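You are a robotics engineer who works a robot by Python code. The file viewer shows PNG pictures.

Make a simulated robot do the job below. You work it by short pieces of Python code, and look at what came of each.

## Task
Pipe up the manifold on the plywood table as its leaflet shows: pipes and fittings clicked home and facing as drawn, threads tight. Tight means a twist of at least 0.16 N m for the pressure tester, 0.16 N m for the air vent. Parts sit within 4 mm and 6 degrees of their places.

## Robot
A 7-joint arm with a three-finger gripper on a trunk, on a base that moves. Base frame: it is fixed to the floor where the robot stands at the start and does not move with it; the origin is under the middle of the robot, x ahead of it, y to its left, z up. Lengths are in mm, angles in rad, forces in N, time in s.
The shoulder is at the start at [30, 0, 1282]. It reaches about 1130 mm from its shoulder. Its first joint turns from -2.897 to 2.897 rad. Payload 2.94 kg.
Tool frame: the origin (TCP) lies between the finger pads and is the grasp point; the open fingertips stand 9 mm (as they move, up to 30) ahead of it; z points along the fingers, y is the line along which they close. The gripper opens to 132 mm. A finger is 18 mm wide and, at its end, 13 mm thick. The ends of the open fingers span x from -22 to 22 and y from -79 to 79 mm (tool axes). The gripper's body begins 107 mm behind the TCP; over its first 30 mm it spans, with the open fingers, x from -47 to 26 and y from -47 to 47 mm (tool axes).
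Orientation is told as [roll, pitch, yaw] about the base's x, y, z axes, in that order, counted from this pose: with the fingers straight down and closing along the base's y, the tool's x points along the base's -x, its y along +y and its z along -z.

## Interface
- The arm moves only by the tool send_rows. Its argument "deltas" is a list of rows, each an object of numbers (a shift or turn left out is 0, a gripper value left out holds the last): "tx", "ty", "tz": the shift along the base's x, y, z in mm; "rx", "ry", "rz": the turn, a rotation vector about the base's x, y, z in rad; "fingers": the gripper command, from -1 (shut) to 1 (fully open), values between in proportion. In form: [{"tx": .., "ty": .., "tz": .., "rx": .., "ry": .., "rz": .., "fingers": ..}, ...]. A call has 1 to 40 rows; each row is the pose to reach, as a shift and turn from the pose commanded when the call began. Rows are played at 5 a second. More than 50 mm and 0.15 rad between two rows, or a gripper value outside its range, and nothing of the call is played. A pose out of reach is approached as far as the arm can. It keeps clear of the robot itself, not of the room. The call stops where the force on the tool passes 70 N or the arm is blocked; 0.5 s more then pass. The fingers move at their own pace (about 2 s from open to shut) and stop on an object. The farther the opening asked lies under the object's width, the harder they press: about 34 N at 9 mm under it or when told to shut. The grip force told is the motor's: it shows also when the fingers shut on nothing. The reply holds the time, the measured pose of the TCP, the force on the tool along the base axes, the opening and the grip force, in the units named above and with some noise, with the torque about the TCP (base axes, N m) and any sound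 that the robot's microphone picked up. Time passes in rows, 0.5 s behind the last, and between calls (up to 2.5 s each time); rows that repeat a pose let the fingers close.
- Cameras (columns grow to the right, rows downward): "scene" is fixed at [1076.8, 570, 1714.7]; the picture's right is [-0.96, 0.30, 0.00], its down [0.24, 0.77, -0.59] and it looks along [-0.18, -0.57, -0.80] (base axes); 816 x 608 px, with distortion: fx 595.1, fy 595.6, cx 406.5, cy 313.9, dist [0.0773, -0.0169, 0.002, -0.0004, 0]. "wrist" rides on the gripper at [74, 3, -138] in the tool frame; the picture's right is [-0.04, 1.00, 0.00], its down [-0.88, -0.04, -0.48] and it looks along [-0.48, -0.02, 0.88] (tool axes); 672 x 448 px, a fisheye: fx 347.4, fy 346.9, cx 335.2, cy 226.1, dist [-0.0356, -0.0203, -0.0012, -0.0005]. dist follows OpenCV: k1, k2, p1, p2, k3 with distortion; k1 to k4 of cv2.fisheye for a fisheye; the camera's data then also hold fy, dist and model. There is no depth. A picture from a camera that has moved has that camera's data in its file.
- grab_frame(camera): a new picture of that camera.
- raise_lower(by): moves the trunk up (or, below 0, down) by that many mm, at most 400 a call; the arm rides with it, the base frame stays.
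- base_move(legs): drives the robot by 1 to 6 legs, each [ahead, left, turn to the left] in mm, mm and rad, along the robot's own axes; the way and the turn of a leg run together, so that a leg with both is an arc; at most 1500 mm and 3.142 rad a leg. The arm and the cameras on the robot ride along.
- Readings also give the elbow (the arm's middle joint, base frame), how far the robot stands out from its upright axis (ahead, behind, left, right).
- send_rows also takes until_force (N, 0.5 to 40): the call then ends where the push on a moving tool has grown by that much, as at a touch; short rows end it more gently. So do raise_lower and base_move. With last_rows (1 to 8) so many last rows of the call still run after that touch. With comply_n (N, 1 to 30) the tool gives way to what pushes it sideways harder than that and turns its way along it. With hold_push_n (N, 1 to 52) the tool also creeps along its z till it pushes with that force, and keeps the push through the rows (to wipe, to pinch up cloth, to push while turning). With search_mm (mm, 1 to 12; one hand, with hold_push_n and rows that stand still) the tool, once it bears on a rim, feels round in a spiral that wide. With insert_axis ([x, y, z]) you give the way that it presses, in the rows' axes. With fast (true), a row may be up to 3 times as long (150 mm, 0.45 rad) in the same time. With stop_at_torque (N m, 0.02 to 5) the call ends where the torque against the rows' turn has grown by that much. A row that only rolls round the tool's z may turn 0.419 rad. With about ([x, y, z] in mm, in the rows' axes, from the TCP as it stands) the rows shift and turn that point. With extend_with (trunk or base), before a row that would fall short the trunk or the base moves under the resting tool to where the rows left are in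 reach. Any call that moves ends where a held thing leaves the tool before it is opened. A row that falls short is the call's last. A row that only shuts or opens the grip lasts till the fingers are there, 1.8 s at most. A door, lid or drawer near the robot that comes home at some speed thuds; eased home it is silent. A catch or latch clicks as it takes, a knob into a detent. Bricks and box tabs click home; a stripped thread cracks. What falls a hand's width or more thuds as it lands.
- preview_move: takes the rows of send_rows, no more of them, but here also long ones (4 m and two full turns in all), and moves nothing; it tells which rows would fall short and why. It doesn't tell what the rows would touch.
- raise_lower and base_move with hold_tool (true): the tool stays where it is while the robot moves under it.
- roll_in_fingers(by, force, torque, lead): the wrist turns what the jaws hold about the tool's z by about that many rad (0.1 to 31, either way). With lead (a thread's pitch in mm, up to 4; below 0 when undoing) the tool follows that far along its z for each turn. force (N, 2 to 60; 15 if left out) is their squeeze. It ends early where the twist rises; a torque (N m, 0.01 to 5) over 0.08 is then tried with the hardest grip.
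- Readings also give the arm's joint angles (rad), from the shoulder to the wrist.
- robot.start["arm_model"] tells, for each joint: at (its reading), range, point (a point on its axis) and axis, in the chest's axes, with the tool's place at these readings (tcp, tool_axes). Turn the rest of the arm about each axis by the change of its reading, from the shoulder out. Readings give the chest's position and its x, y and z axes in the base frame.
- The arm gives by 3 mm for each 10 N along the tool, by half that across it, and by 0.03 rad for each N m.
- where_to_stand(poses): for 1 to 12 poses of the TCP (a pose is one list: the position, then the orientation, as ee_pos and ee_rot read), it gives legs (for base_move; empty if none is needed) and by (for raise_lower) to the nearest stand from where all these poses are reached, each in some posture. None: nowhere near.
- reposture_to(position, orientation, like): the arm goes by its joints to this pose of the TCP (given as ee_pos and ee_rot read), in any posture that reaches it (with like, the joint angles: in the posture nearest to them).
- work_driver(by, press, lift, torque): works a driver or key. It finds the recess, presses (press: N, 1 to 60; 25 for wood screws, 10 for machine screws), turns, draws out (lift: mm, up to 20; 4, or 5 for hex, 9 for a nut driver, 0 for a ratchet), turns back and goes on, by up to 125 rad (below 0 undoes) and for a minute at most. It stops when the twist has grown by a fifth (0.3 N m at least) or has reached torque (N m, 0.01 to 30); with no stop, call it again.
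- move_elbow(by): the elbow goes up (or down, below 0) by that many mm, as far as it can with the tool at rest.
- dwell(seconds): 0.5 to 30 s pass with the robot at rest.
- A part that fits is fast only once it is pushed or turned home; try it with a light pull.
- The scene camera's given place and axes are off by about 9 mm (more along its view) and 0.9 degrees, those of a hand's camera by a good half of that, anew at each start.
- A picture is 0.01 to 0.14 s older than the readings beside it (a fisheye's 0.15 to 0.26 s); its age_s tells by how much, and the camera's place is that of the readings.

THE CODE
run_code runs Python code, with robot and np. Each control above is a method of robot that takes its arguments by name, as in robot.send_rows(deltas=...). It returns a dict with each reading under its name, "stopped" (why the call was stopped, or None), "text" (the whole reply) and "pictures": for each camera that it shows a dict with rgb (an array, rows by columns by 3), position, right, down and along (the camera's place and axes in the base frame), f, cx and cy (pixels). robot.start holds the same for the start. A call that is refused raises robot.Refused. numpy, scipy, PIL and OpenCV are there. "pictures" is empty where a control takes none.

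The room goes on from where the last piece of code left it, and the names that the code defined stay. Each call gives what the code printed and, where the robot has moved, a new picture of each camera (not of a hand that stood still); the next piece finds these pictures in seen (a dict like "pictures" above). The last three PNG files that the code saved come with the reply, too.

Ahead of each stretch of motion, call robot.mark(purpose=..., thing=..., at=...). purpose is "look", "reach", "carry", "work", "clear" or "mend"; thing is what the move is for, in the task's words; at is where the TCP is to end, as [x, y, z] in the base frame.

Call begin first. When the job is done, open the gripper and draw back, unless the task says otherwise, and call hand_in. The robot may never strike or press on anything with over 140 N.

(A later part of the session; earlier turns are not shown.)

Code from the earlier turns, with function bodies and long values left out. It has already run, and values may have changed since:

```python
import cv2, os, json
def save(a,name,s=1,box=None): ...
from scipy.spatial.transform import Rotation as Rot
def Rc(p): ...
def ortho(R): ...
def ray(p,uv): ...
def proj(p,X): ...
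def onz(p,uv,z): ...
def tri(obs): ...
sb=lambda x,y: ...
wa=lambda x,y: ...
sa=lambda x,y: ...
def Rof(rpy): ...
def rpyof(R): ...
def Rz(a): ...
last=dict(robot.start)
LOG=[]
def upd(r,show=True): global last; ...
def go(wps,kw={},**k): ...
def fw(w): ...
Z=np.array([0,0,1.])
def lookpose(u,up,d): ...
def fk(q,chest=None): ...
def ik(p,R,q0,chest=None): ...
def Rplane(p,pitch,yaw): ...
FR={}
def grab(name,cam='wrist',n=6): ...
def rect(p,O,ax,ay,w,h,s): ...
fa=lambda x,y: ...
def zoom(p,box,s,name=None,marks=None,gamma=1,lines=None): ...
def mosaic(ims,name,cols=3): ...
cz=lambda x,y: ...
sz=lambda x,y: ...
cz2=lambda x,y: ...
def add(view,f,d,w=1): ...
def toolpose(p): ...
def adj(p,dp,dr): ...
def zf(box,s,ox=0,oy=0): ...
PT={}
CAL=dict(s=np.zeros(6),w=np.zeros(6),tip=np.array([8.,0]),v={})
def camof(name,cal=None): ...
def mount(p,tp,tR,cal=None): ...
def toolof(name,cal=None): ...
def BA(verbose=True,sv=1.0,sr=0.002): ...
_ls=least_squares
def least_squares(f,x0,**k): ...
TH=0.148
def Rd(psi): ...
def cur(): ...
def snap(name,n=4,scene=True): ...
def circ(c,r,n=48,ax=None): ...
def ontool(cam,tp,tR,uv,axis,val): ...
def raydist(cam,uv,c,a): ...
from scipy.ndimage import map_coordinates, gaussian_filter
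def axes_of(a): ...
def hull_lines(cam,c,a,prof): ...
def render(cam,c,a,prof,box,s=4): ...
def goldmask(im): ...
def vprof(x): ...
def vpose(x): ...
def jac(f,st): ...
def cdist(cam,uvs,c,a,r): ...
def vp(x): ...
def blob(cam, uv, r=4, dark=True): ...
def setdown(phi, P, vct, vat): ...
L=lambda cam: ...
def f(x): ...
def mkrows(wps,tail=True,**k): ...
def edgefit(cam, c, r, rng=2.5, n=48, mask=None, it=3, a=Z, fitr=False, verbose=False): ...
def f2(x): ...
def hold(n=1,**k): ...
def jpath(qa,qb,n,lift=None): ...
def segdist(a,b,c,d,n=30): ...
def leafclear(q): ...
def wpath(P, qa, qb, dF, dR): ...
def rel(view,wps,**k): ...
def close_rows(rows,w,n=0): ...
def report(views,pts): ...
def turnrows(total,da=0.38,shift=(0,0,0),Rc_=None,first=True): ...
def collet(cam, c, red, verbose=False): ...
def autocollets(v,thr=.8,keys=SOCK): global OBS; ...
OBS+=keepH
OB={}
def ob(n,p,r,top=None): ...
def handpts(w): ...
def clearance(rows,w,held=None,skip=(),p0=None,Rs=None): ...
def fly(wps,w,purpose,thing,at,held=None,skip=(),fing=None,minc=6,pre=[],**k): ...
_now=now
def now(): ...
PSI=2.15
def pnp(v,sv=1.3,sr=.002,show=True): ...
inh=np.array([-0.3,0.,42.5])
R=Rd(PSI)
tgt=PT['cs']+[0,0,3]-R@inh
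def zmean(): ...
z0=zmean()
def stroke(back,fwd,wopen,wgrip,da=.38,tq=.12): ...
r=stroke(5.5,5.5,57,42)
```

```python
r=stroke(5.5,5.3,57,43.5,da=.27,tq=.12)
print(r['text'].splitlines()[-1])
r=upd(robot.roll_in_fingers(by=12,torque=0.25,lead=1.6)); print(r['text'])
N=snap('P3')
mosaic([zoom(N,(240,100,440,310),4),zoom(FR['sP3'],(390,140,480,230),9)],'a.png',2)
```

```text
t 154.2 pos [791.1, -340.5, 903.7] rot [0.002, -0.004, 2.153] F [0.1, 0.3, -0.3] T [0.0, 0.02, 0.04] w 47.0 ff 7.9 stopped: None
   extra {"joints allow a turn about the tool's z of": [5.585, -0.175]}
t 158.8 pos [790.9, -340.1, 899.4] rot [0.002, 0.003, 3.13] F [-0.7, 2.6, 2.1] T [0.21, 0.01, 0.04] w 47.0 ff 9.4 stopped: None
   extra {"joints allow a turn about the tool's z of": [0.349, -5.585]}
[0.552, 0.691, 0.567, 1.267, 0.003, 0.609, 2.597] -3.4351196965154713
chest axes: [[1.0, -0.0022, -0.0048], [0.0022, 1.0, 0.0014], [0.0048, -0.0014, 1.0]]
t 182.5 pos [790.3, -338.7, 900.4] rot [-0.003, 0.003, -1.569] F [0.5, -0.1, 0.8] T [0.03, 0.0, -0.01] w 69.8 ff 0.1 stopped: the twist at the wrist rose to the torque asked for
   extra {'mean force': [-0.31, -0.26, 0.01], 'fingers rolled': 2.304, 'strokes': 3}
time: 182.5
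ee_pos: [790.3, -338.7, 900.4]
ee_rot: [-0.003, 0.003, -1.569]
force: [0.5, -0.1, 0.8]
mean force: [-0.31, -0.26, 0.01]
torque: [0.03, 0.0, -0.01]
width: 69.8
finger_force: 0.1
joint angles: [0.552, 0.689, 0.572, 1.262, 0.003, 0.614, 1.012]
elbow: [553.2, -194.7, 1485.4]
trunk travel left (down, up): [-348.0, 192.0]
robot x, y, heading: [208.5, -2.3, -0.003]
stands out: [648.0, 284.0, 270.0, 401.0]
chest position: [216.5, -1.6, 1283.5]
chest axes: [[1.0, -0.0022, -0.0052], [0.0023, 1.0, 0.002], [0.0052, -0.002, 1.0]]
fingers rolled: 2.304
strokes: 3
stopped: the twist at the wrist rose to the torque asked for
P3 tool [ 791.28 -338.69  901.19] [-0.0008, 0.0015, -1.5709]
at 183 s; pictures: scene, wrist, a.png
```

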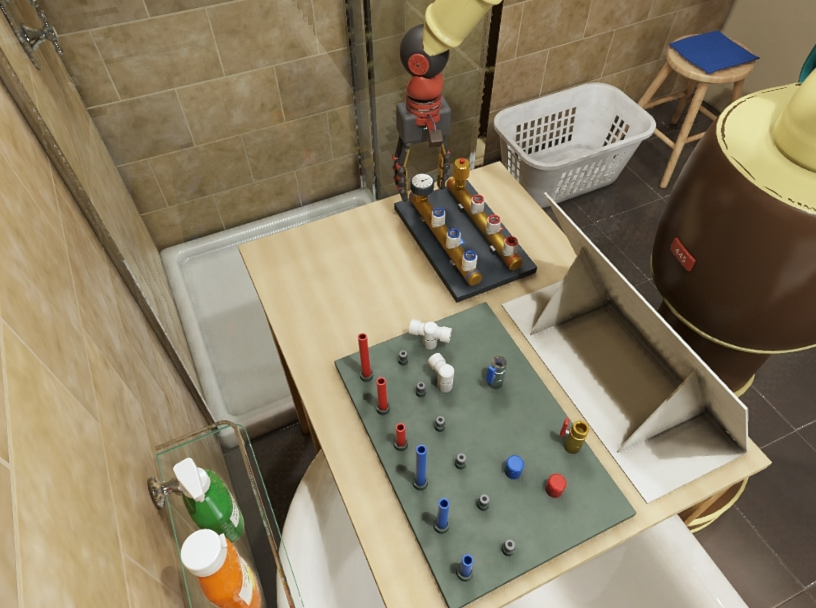

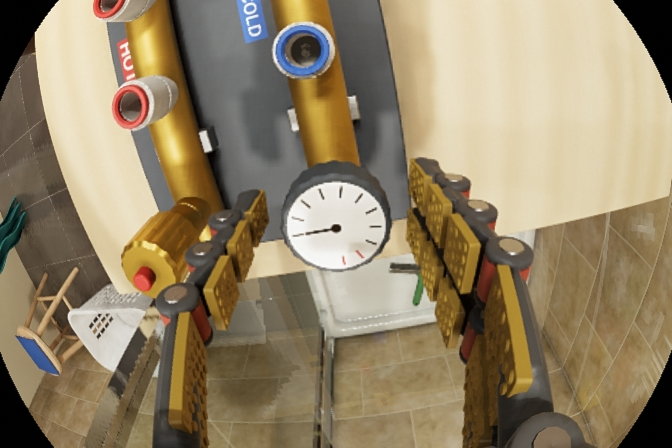

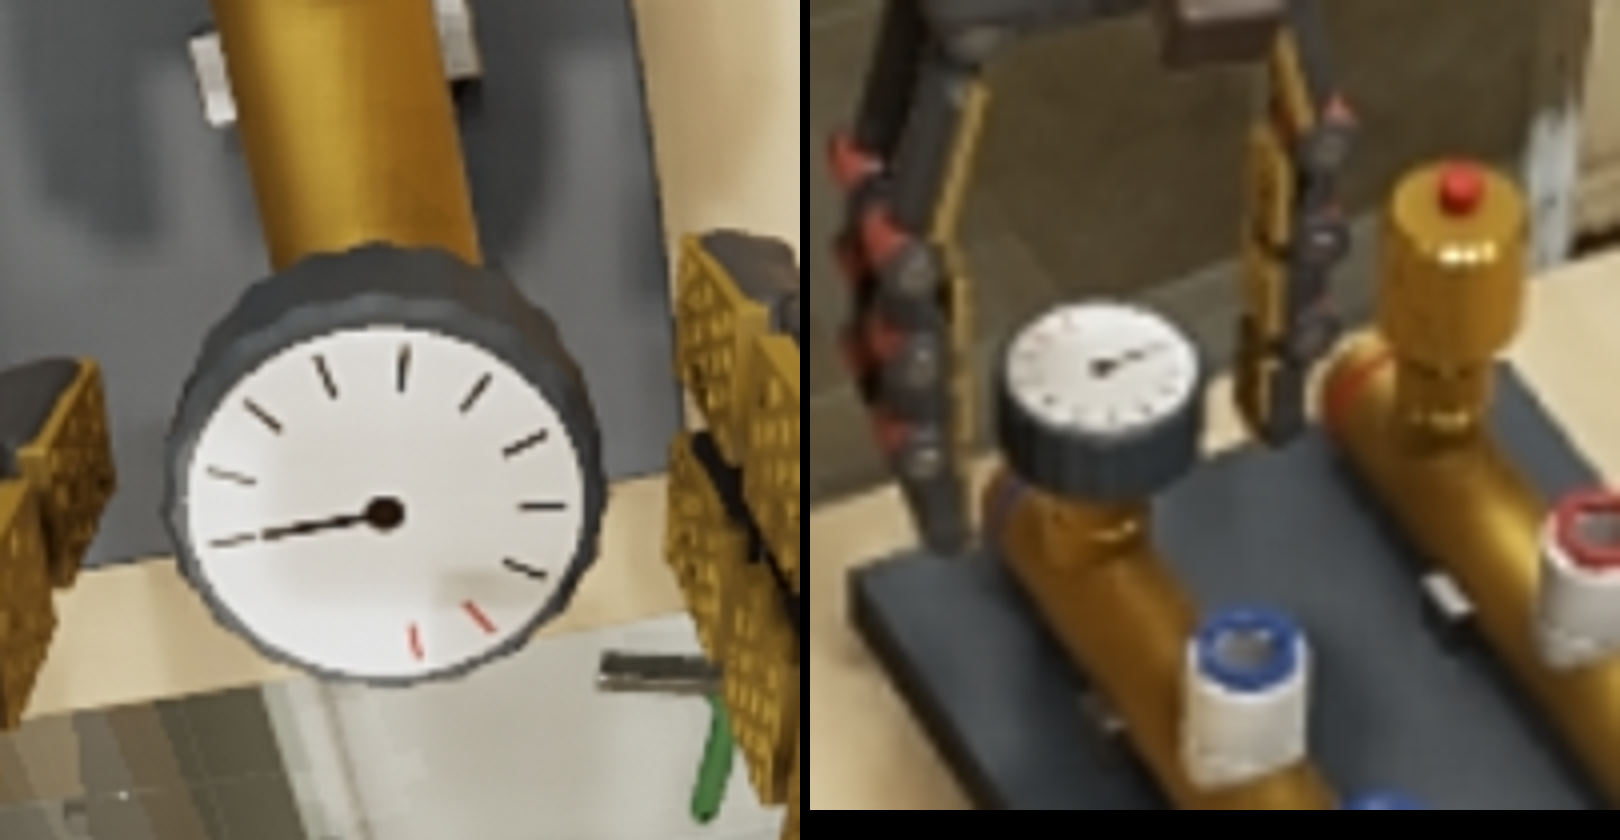

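```python
ob('gauge',PT['cs'],24,899); OB.pop('cs',None)
def meas():
    tp,tR=_now(); R2=Rof(last['ee_rot'])
    return (tp+np.array(last['ee_pos'])+[0.5,0.3,0.7])/2,Rot.from_rotvec(Rot.from_matrix(R2@tR.T).as_rotvec()/2).as_matrix()@tR
CMD=list(meas())
def blend(a,b,g): return [a[0]+(b[0]-a[0])*g,Rot.from_rotvec(Rot.from_matrix(b[1]@a[1].T).as_rotvec()*g).as_matrix()@a[1]]
def send(rows,show=True,**kw):
    global CMD
    r=robot.send_rows(deltas=rows,**kw); upd(r,False); m=meas(); e=rows[-1]; F_=np.array(r['force'])
    if r['stopped'] or 'hold_push_n' in kw:
        CMD=[m[0]-F_*[.15,.15,.3],m[1]]
    else:
        CMD=[CMD[0]+[e.get(k,0) for k in ('tx','ty','tz')],Rot.from_rotvec([e.get(k,0) for k in ('rx','ry','rz')]).as_matrix()@CMD[1]]
        if np.linalg.norm(F_)<3: CMD=blend(CMD,m,.3)
    ex={k:v for k,v in r.items() if k in('mean force','the tool went since the first touch') or 'sound' in k or 'heard' in k}
    known=('time','ee_','force','torque','width','finger_force','joint','elbow','trunk','robot x','stands','chest','mean force','stopped','the tool went')
    odd=[l for l in r['text'].splitlines() if not l.startswith(known)]
    if show: print('t',r['time'],'pos',m[0].round(1),'rot',rpyof(m[1]).round(3).tolist(),'F',r['force'],'w',r['width'],'ff',r['finger_force'],ex or '',odd or '',r['stopped'] or '')
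    return r
def fly(wps,w,purpose,thing,at,held=None,skip=(),fing=None,minc=6,pre=[],**k):
    k.setdefault('astep',.14)
    rows=pre+mkrows(wps,p0=CMD[0],Rs=CMD[1],fing=fing,**k); c=clearance(rows,w,held,skip,CMD[0],CMD[1])
    pv=robot.preview_move(deltas=rows)['text']
    if c<minc or not pv.startswith('every'):
        print('NOT PLAYED',pv); raise RuntimeError('path')
    robot.mark(purpose=purpose,thing=thing,at=[round(float(x),1) for x in at])
    r=send(rows)
    if r['stopped']: raise RuntimeError('stopped')
    return r
def look(name,n=3,scene=False):
    grab(name,'wrist',n)
    if scene: grab('s'+name,'scene',n)
    tp,tR=toolpose(FR[name]); m=meas()
    CAL['v'][name]=np.r_[m[0]-tp,Rot.from_matrix(m[1]@tR.T).as_rotvec()]; PRIOR[name]=CAL['v'][name].copy()
    return camof(name)
PRIOR={}
def pnp(v,sv=1.2,sr=.002,show=True):
    os_=[o for o in OBS if o[0]==v]
    if not os_: print('pnp: no points'); return
    X=np.array([PT[o[1]] for o in os_]); uv=np.array([o[2] for o in os_]); W=np.array([o[3] for o in os_])[:,None]; e0=PRIOR.get(v,np.zeros(6))
    def f(e):
        CAL['v'][v]=e; return np.r_[((proj(camof(v),X)-uv)*W).ravel()/.5,(e-e0)[:3]/sv,(e-e0)[3:]/sr]
    s=_ls(f,e0,loss='huber',f_scale=2,x_scale=[1,1,1,.002,.002,.002]); CAL['v'][v]=s.x
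    if show: print('pnp',v,(s.x-e0)[:3].round(1),((s.x-e0)[3:]*57.3).round(2),'rms px',(s.fun[:-6].std()*.5).round(2),[o[1] for o in os_])
def local(view,wps,**k):
    # rows for a short move, from the pose that the picture shows (part of the present tracking error is taken to stay)
    tp,tR=toolof(view); m=meas(); b=blend(m,CMD,.5)
    return mkrows(wps,p0=tp+(b[0]-m[0]),Rs=b[1]@m[1].T@tR,**k)
RN=Rd(TH)
def overpick(k,thing,dz=42,w=36,via=[],R=None,skip=(),gz=0,f0=.3):
    p=PT[k]; R=RN if R is None else R
    fly(via+[([p[0],p[1],max(p[2]+dz+45,985)],R),([p[0],p[1],p[2]+dz],R)],w,'reach',thing,[p[0],p[1],p[2]+gz],skip=skip,fing=(fw(w),f0))
tp,tR=CMD
overpick('blueS','short blue pipe',dz=48,via=[(tp+[0,0,75],tR),([850,-100,1005],Rd(-.8))],skip=('gauge',))
Q=look('Q1'); zoom(Q,(130,0,560,300),3.5,'a.png',marks=[proj(Q,PT[k]) for k in PT])
```

```text
clearance [('blueS', 23), ('blueM', 28), ('vent', 35), ('blueL', 39)]
t 188.5 pos [950.1 368.7 919.6] rot [0.004, -0.001, 0.152] F [-0.4, -0.4, 0.1] w 35.5 ff 0.1
at 188 s; pictures: scene, wrist, a.png
```

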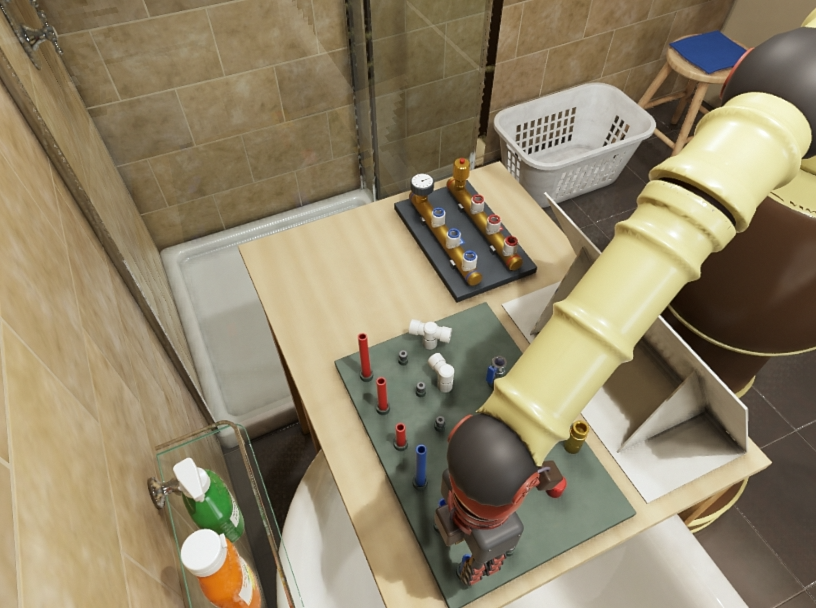

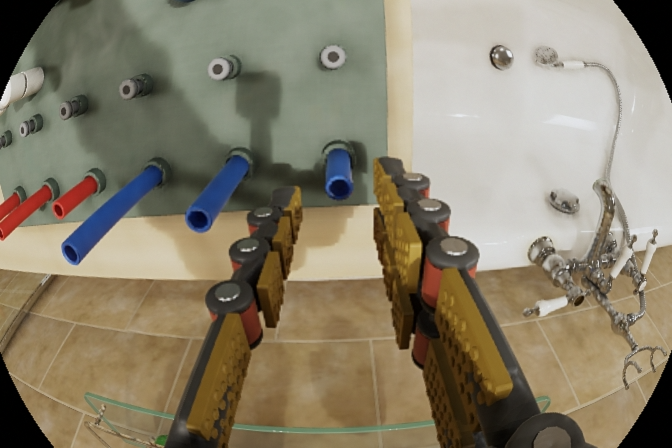

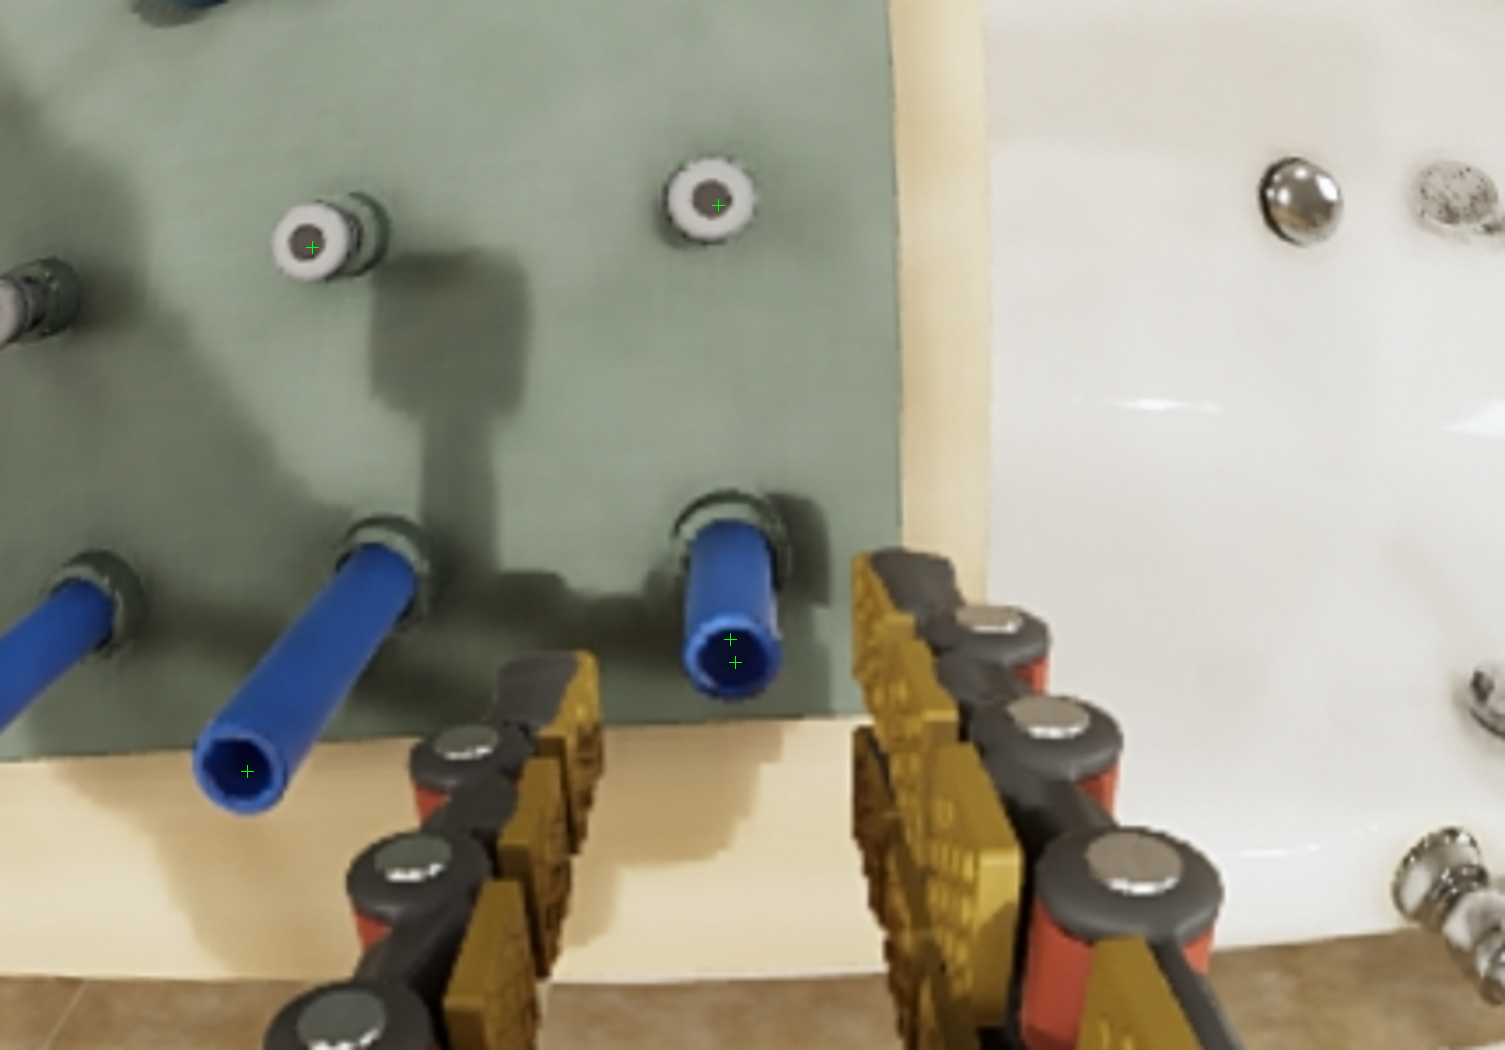

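```python
def ring(cam,c,ro,ri,rng=7,chan=None):
    # bright annulus round a dark hole; returns the pixel of its centre and the score
    c=np.array(c,float); u0=proj(cam,c); out=proj(cam,circ(c,ro)); inn=proj(cam,circ(c,ri)); sc=np.abs(out-u0).max(0)
    box=np.r_[np.floor(u0-sc-rng-1),np.ceil(u0+sc+rng+2)].astype(int)
    if box[0]<0 or box[1]<0 or box[2]>cam['rgb'].shape[1] or box[3]>cam['rgb'].shape[0]: return u0,0
    if (np.array(c)-cam['position'])@cam['along']<20: return u0,0
    im=cam['rgb'][box[1]:box[3],box[0]:box[2]].astype(np.float32); g=im.mean(2) if chan is None else im[...,chan]
    s=5; W=(box[2]-box[0])*s; Hh=(box[3]-box[1])*s
    def poly(P):
        M=np.zeros((Hh,W),np.uint8); cv2.fillPoly(M,[np.round((((P-box[:2])+.5)*s-.5)*16).astype(np.int32)],255,cv2.LINE_8,4); return (M/255.).astype(np.float32)
    T=gaussian_filter(1-poly(inn),2.5); Mk=poly(proj(cam,circ(c,ro*.97))); G=cv2.resize(g,(W,Hh),interpolation=cv2.INTER_CUBIC); k=rng*s
    res=cv2.matchTemplate(G,T[k:-k,k:-k],cv2.TM_CCOEFF_NORMED,mask=Mk[k:-k,k:-k]); res=np.nan_to_num(res,posinf=0,neginf=0); j,i=np.unravel_index(res.argmax(),res.shape)
    return u0+np.array([i-k,j-k])/s,float(res.max())
PIPES=['blueS','blueM','blueL','redS','redM','redL']; INS=[f'i{i}' for i in range(1,7)]; ONMAT=set(PIPES+INS)
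def autorings(v,thr=.8,keys=None,show=False):
    global OBS
    cam=camof(v)
    for k in (keys or sorted(ONMAT)):
        u,s=ring(cam,PT[k],*((7.5,3.6) if k[0]=='i' else (7.5,5.6)))
        if show: print(k,round(s,2),(u-proj(cam,PT[k])).round(1),end='; ')
        if s>thr: OBS=[x for x in OBS if not(x[0]==v and x[1]==k)]; OBS.append((v,k,u,1.))
autorings('Q1',show=True); print(); pnp('Q1')
def grip(view,k,gz,R=None,wclose=4,wmid=None,thing=None,step=22,dxy=(0,0)):
    R=RN if R is None else R; cam=camof(view); o=[x for x in OBS if x[0]==view and x[1]==k]
    p=onz(cam,o[0][2],PT[k][2]) if o else PT[k]
    print('target',p,'vs map',(p-PT[k]).round(1))
    tgt=p+[dxy[0],dxy[1],gz]
    rows=local(view,[(tgt,R)],step=step,tail=False,fing=None if wmid is None else (fw(wmid),0))
    rows=close_rows(rows,wclose)
    return send(rows),tgt
r,tgt=grip('Q1','blueS',0,wmid=28)
Q=look('Q2'); tp,tR=toolof('Q2'); print('pipe top in tool',tR.T@(PT['blueS']-tp))
zoom(Q,(260,130,420,300),5,'a.png',lines=[proj(Q,circ(tp+tR@[0,0,z],7.5)) for z in (0,30,60)])
```

```text
blueL 0.78 [-2.6 -1.8]; blueM 0.89 [-2.8 -0.6]; blueS 0.82 [0.2 0.4]; i1 0 [0. 0.]; i2 0.89 [-1.  -0.4]; i3 0.91 [-1.4 -1. ]; i4 0.86 [-1.6 -1.2]; i5 0.89 [-1.8 -1.6]; i6 0.85 [-1.6 -2.2]; redL 0 [0. 0.]; redM 0 [0. 0.]; redS 0.87 [-1.8 -0.8]; 
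pnp Q1 [ 1.   0.7 -1.7] [-0.07 -0.02  0.02] rms px 0.48 ['blueM', 'blueS', 'i2', 'i3', 'i4', 'i5', 'i6', 'redS']
target [952.14 371.27 870.91] vs map [0.5 0.6 0. ]
t 190.5 pos [952.2 371.6 871.4] rot [0.002, 0.001, 0.151] F [0.6, -1.1, 0.0] w 13.9 ff 30.8   
pipe top in tool [ 0.77 -0.89  0.52]
at 191 s; pictures: scene, wrist, a.png
```

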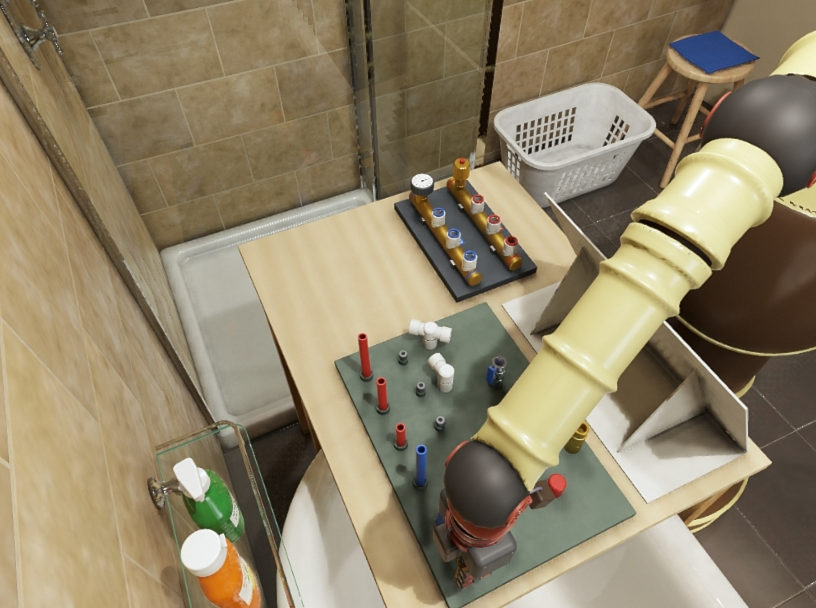

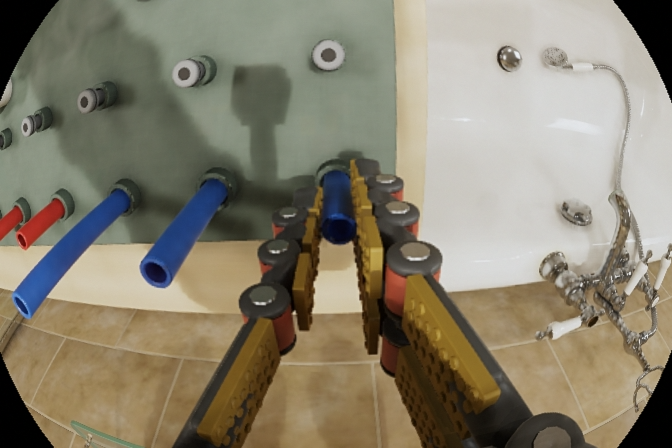

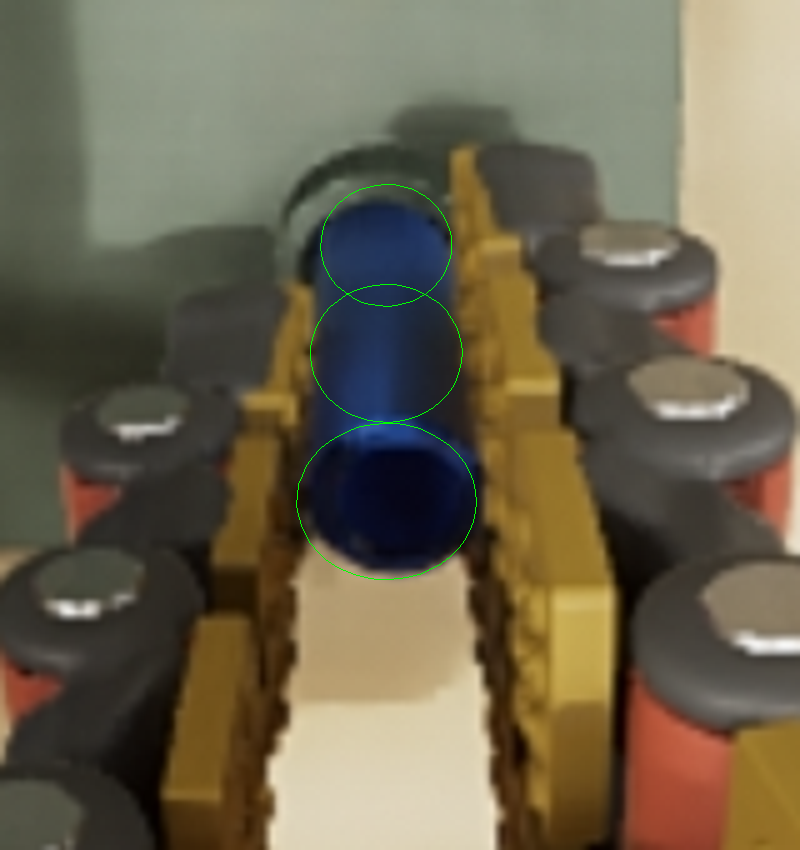

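```python
def carry(k,tgt,zb,thing,w,rad,gap=30,H=1005,R=None,at_dz=-22,mid=None,lift=60,skip=(),midR=None):
    # zb: how far the held thing's lower end lies ahead of the TCP
    R=RN if R is None else R; tp,tR=CMD; OB.pop(k,None); ONMAT.discard(k)
    t=np.array(tgt); zt=t[2]+zb+gap; H=max(H,zt+25)
    wps=[(tp+[0,0,lift],tR)]
    a=np.r_[tp[:2]+(t[:2]-tp[:2])*.12,H]
    wps.append((a,tR if midR is None else midR[0]))
    if mid is not None: wps.append(([mid[0],mid[1],H],R if midR is None else midR[1]))
    wps+=[([t[0],t[1],H],R),([t[0],t[1],zt],R)]
    return fly(wps,w,'carry',thing,[t[0],t[1],t[2]+zb+at_dz],held=(rad,zb),skip=skip)
carry('blueS',PT['c1'],60.5,'short blue pipe',15,7.5)
Q=look('Q3',scene=True); print(autocollets('Q3',.78)); pnp('Q3'); Q=camof('Q3'); tp,tR=toolof('Q3'); print('socket in tool',tR.T@(PT['c1']-tp))
mosaic([zoom(Q,(270,120,410,260),6,lines=[proj(Q,circ(tp+tR@[0,0,z],7.5)) for z in (.5,60.5)]+[(proj(Q,circ(PT['c1'],11.2)),(255,255,0))]),zoom(FR['sQ3'],(400,130,490,240),7.5)],'a.png',2)
```

```text
clearance [('blueM', 23), ('c1', 30), ('i6', 43), ('blueL', 45)]
t 195.9 pos [ 779.4 -265.3  967.8] rot [0.004, 0.001, 0.153] F [-0.3, 0.6, 0.1] w 13.9 ff 33.3   
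4
pnp Q3 [-0.1 -2.2  1.3] [ 0.01  0.01 -0.02] rms px 0.28 ['h2', 'h3', 'c2', 'c3']
socket in tool [-0.93  2.31 91.24]
at 196 s; pictures: scene, wrist, a.png
```

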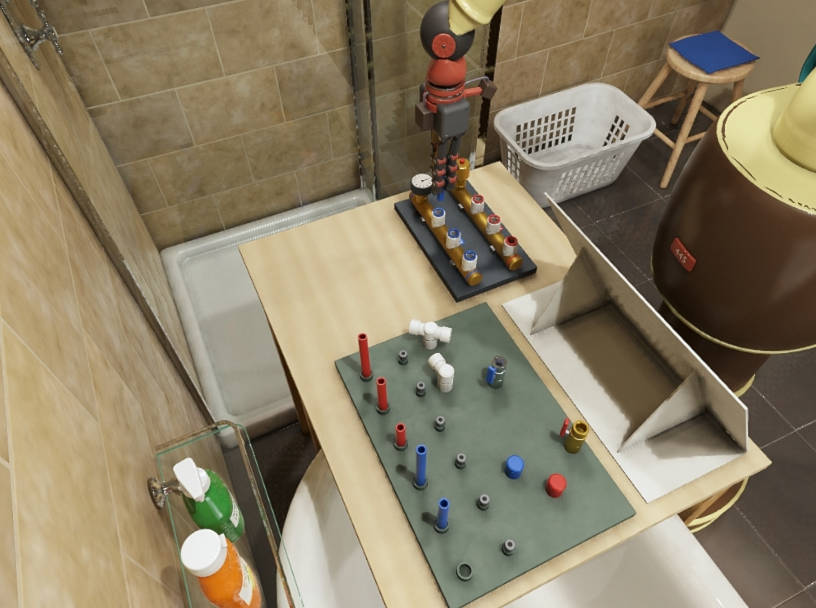

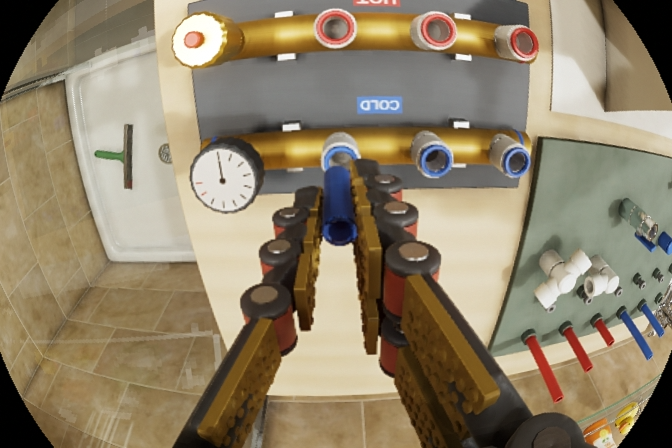

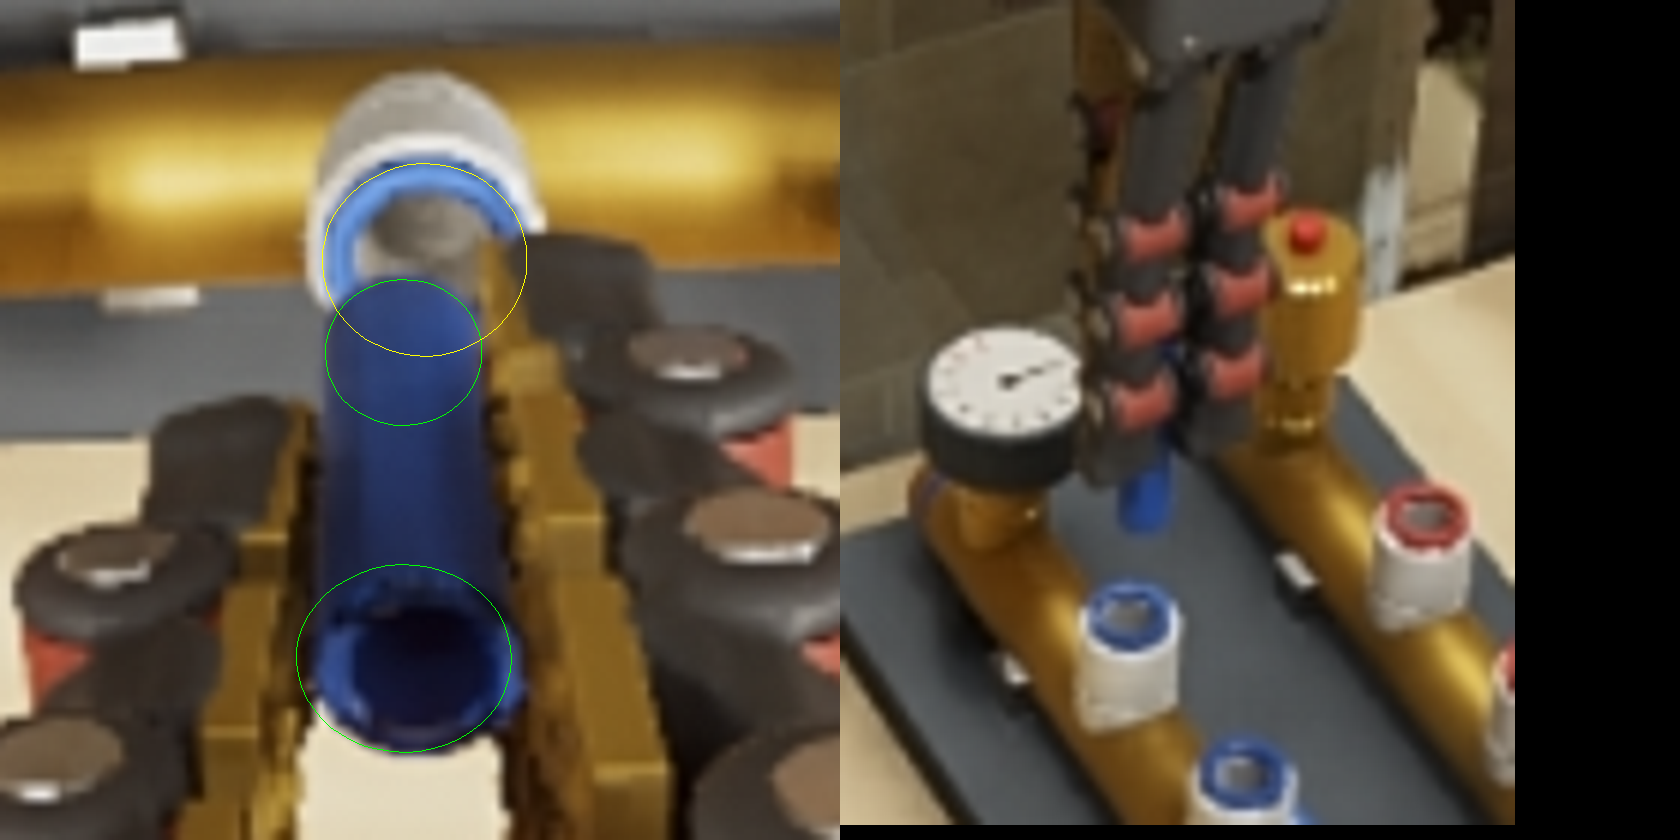

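```python
def aligned(R,axis_t):
    # turn R the least so that the held thing's axis (tool frame, pointing ahead) points straight down
    a=R@axis_t/np.linalg.norm(axis_t); rv=np.cross(a,-Z); return Rot.from_rotvec(rv).as_matrix()@R
def enter(view,tgt,end_t,axis_t=(0,0,1),R=None,above=2.,depth=30,F=6):
    R=aligned(RN if R is None else R,np.array(axis_t,float)); p=np.array(tgt)+[0,0,above]-R@np.array(end_t)
    rows=local(view,[(p,R)],step=14,tail=False); e=rows[-1]
    for d in np.arange(3,depth+above+.1,3): rows.append(dict(e,tz=e['tz']-d))
    r=send(rows,until_force=F)
    global ZREF
    ZREF=p[2]-above-CAL['v'][view][2]+PRIOR[view][2]
    print('   depth',round(ZREF-meas()[0][2],1)); return r
r=enter('Q3',PT['c1'],[0.4,-0.3,60.5],[0.3,-1.4,60])
```

```text
t 198.2 pos [ 780.8 -263.6  936.4] rot [0.021, -0.01, 0.142] F [-0.9, -0.4, -0.7] w 13.9 ff 33.6   stopped in row 7: the force on the tool changed by as much as was asked; the commanded pose now lies on the row's line, as far along as the tool got
   depth 0.6
at 198 s; pictures: scene, wrist
```

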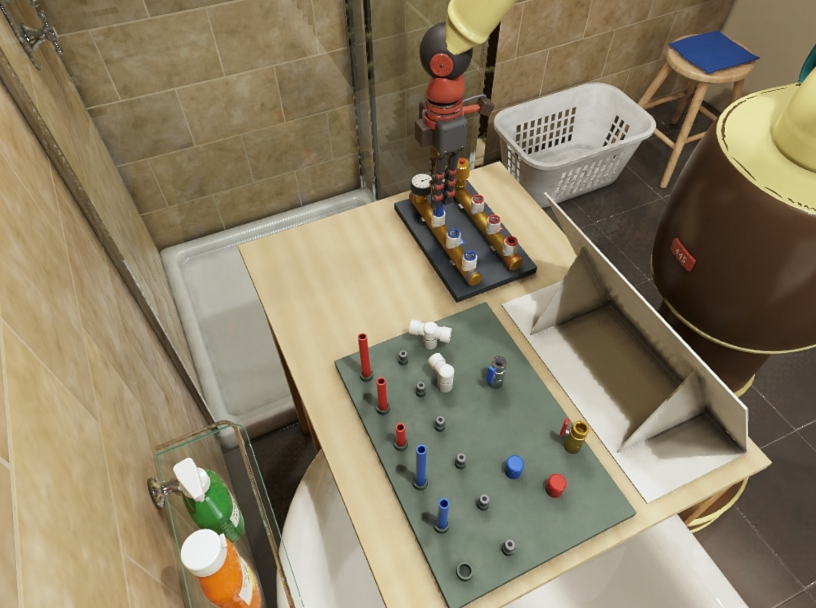

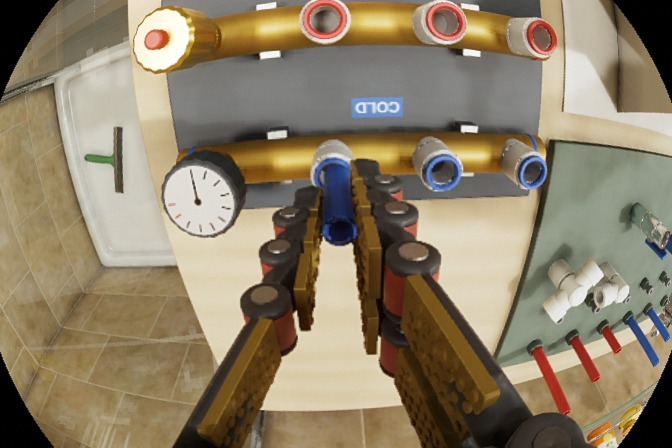

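```python
Q=look('Q4'); autocollets('Q4',.78); pnp('Q4'); Q=camof('Q4'); tp,tR=toolof('Q4'); print('socket in tool',tR.T@(PT['c1']-tp),tp,meas()[0],CMD[0])
zoom(Q,(290,125,390,255),7,'a.png',lines=[proj(Q,circ(tp+tR@p,7.5)) for p in ([0,1.1,.5],[.4,-.3,60.5])]+[(proj(Q,circ(PT['c1'],11.2)),(255,255,0))])
```

```text
pnp Q4 [-0.3 -0.5  0. ] [ 0.    0.01 -0.01] rms px 0.14 ['h3', 'c2', 'c3']
socket in tool [ 1.38 -1.77 58.49] [ 780.45 -264.11  936.43] [ 780.76 -263.58  936.42] [ 780.89 -263.52  936.63]
at 198 s; pictures: a.png
```

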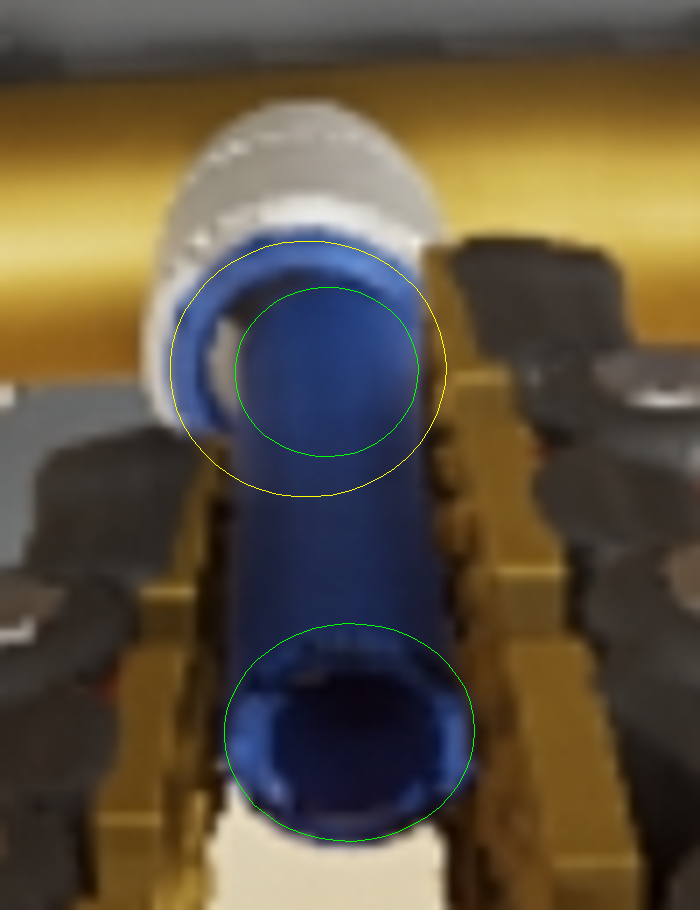

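```python
d=tR@np.array([0.9,-1.4,0])
send([dict(tx=d[0],ty=d[1],tz=0.5)])
robot.mark(purpose='work',thing='short blue pipe',at=(tp+d-[0,0,22]).tolist())
r=send(hold(4,tz=0),hold_push_n=25,search_mm=3); print(r['text']); print('depth',ZREF-meas()[0][2])
```

```text
t 199.0 pos [ 779.1 -264.5  936.2] rot [0.021, -0.011, 0.142] F [0.4, -0.5, 0.5] w 13.9 ff 33.2   
t 203.5 pos [ 780.  -264.8  912.5] rot [0.007, -0.013, 0.14] F [-4.1, 2.0, 5.6] w 13.9 ff 33.1 {'mean force': [0.32, -1.8, 4.64], 'the tool went since the first touch': [-0.3, -0.5, -1.3], 'heard': 'snap'} ['heard: snap'] stopped in row 4: it sank and bears again, or is held from two sides; the commanded pose is now the measured one
time: 203.5
ee_pos: [779.7, -265.7, 912.4]
ee_rot: [0.006, -0.012, 0.14]
force: [-4.1, 2.0, 5.6]
mean force: [0.32, -1.8, 4.64]
torque: [0.03, 0.01, -0.07]
width: 13.9
finger_force: 33.1
joint angles: [0.463, 0.567, 0.639, 1.386, 0.028, 0.539, -0.628]
elbow: [549.5, -153.1, 1514.2]
joints allow a turn about the tool's z of: [3.491, -2.269]
the tool went since the first touch: [-0.3, -0.5, -1.3]
trunk travel left (down, up): [-348.0, 192.0]
robot x, y, heading: [208.5, -2.3, -0.003]
stands out: [633.0, 284.0, 270.0, 327.0]
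chest position: [216.4, -0.1, 1282.7]
chest axes: [[1.0, -0.0022, -0.0043], [0.0022, 1.0, 0.0011], [0.0043, -0.0012, 1.0]]
heard: snap
stopped in row 4: it sank and bears again, or is held from two sides; the commanded pose is now the measured one
depth 24.594224243025792
at 204 s; pictures: scene, wrist
```

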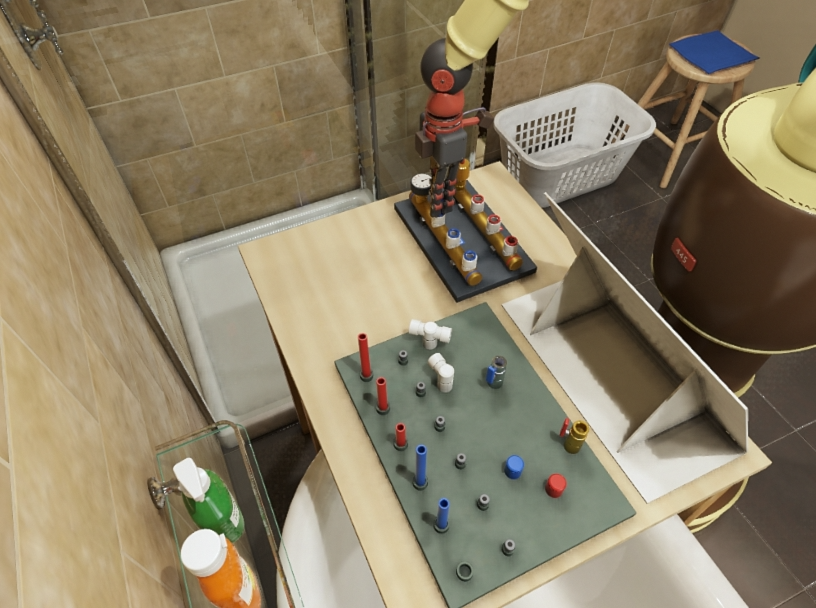

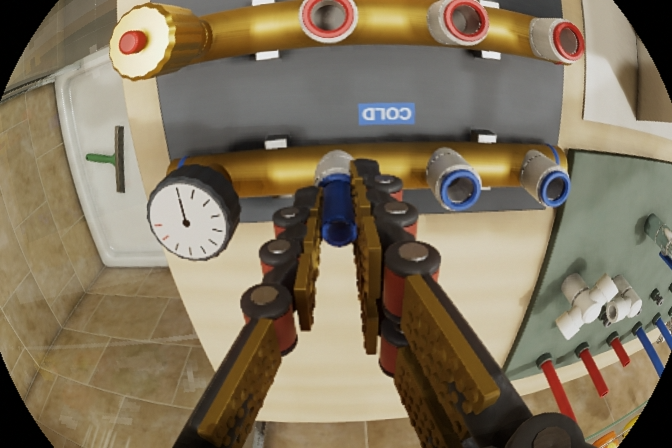

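```python
def pull(d=2.8):
    z0=meas()[0][2]; r=send([dict(tz=d*.6),dict(tz=d),dict(tz=d)],show=False); dz=meas()[0][2]-z0
    print('pull: force',r['force'],'mean',r.get('mean force'),'rose',round(dz,1),r.get('heard',''))
    return min(r['force'][2],r.get('mean force',r['force'])[2])<-2.5
print(pull())
```

```text
pull: force [-2.7, 2.4, 0.5] mean None rose 0.0 
False
at 204 s; pictures: scene, wrist
```

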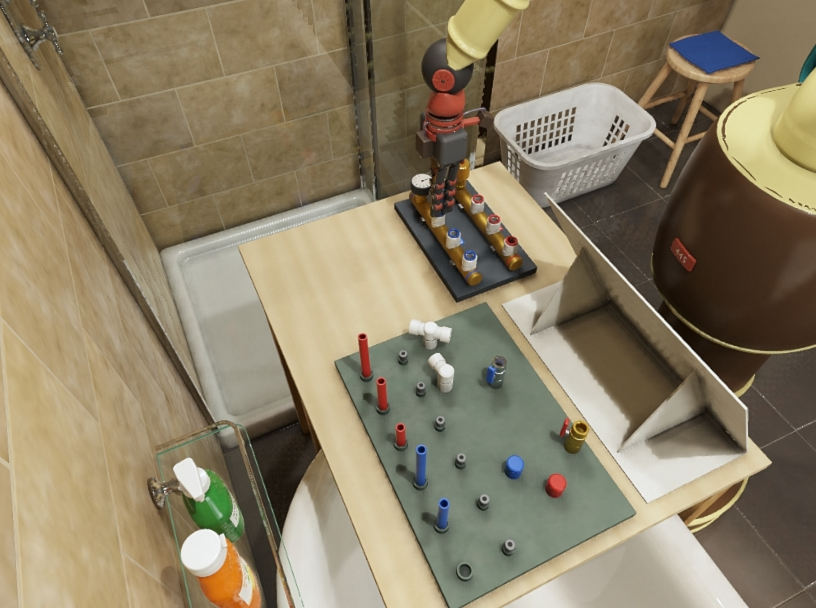

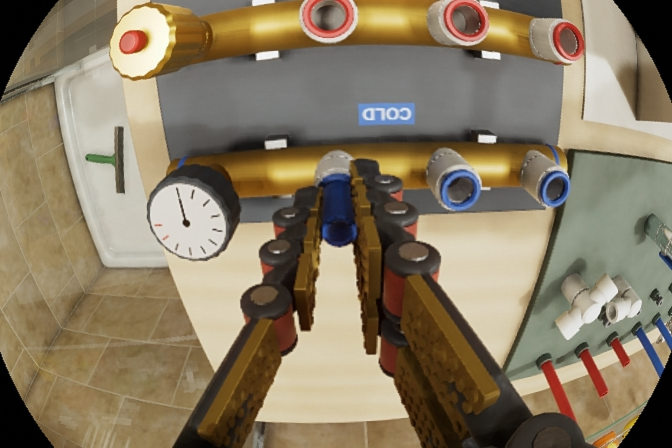

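```python
def pull(F=6):
    z0=meas()[0][2]; f0=max(last['force'][2],0)
    r=send([dict(tz=float(z)) for z in np.arange(1,7)*2.2+f0*.1],show=False,until_force=F+f0); dz=meas()[0][2]-z0
    ok=bool(r['stopped']) and dz<3.5
    print('pull:','HOLDS' if ok else 'FREE?','force',r['force'],'rose',round(dz,1),r.get('heard',''),(r['stopped'] or '')[:18])
    return ok
pull()
```

```text
pull: HOLDS force [-1.3, 0.1, 1.4] rose 1.4 pop stopped in row 2:
at 205 s; pictures: scene, wrist
```

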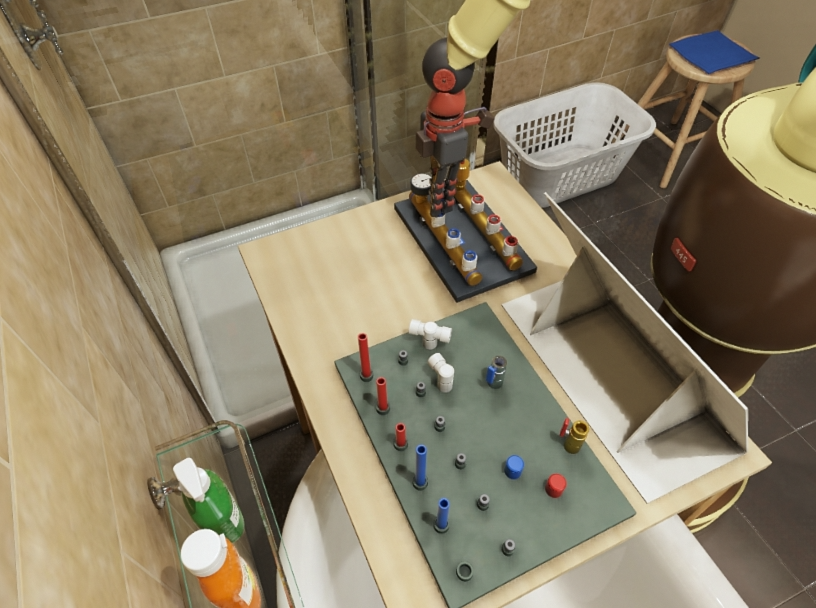

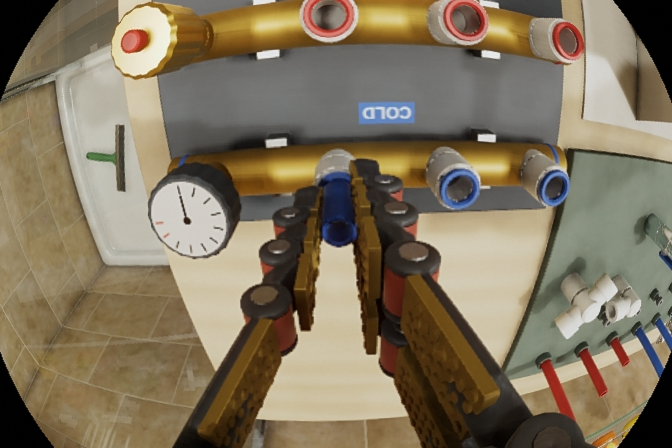

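```python
print(LOG[-1]['text'])
robot.mark(purpose='mend',thing='short blue pipe',at=(meas()[0]).round(1).tolist())
r=send([dict(tz=6),dict(tz=15),dict(tz=24),dict(tz=25),dict(tz=22),dict(tz=17)],until_force=12)
print('depth',ZREF-meas()[0][2])
```

```text
time: 205.2
ee_pos: [780.5, -265.0, 913.2]
ee_rot: [0.005, -0.018, 0.141]
force: [-1.3, 0.1, 1.4]
torque: [-0.01, 0.04, 0.04]
width: 13.9
finger_force: 32.7
joint angles: [0.463, 0.562, 0.641, 1.393, 0.03, 0.531, -0.632]
elbow: [545.1, -154.9, 1515.8]
joints allow a turn about the tool's z of: [3.491, -2.269]
trunk travel left (down, up): [-348.0, 192.0]
robot x, y, heading: [208.4, -2.3, -0.003]
stands out: [632.0, 284.0, 270.0, 327.0]
chest position: [214.8, -0.6, 1283.0]
chest axes: [[1.0, -0.0023, -0.0047], [0.0023, 1.0, 0.0012], [0.0047, -0.0012, 1.0]]
heard: pop
stopped in row 2: the force on the tool changed by as much as was asked; the commanded pose now lies on the row's line, as far along as the tool got
t 207.6 pos [ 781.  -265.3  934.9] rot [0.007, -0.014, 0.142] F [-1.8, 1.3, 1.9] w 13.9 ff 33.1   stopped in row 6: the force on the tool changed by as much as was asked; the commanded pose now lies on the row's line, as far along as the tool got
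depth 2.153328859019666
at 208 s; pictures: scene, wrist
```

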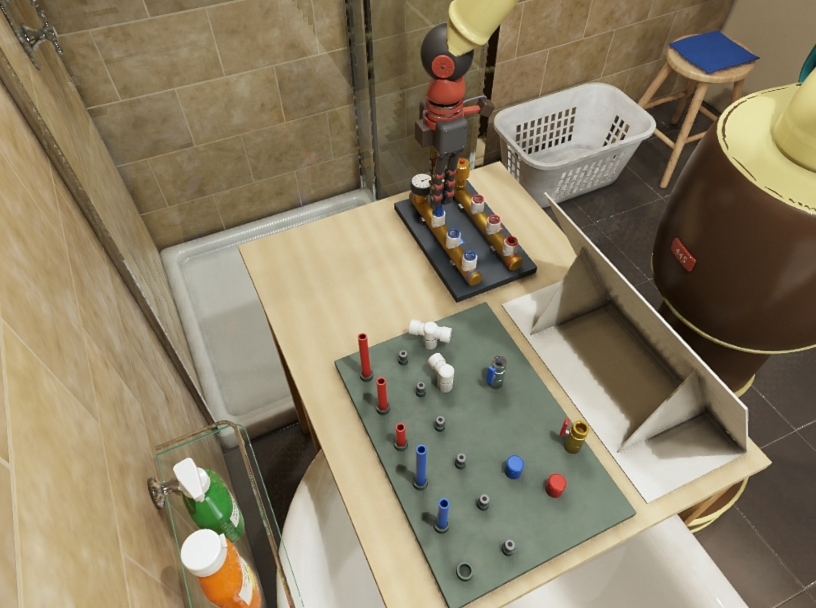

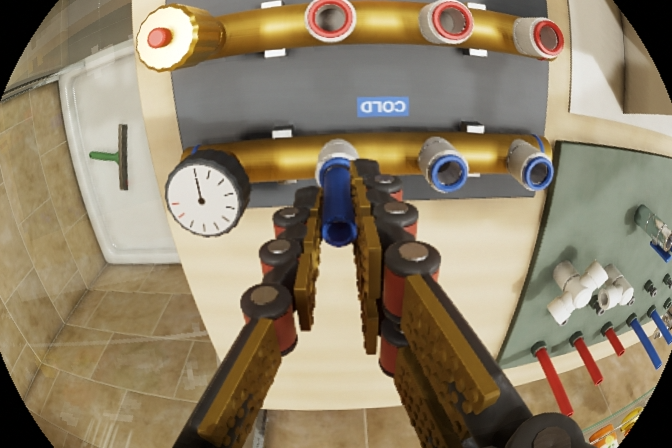

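```python
send([dict(tx=-1.2,ty=0.6,tz=0.8)])
robot.mark(purpose='mend',thing='short blue pipe',at=[780,-264.8,912.5])
r=send(hold(4,tz=0),hold_push_n=30,search_mm=3); print('depth',ZREF-meas()[0][2])
```

```text
t 208.1 pos [ 780.9 -264.6  935.5] rot [0.005, -0.019, 0.142] F [0.2, 0.4, 0.9] w 13.9 ff 32.2   
t 211.4 pos [ 781.3 -264.8  911.7] rot [0.01, -0.001, 0.137] F [-4.2, 1.5, 3.8] w 13.9 ff 32.0 {'mean force': [-1.63, 0.23, 5.33], 'the tool went since the first touch': [0.0, -0.1, -0.8], 'heard': 'snap'} ['heard: snap'] stopped in row 4: it sank and bears again, or is held from two sides; the commanded pose is now the measured one
depth 25.339529279258045
at 211 s; pictures: scene, wrist
```

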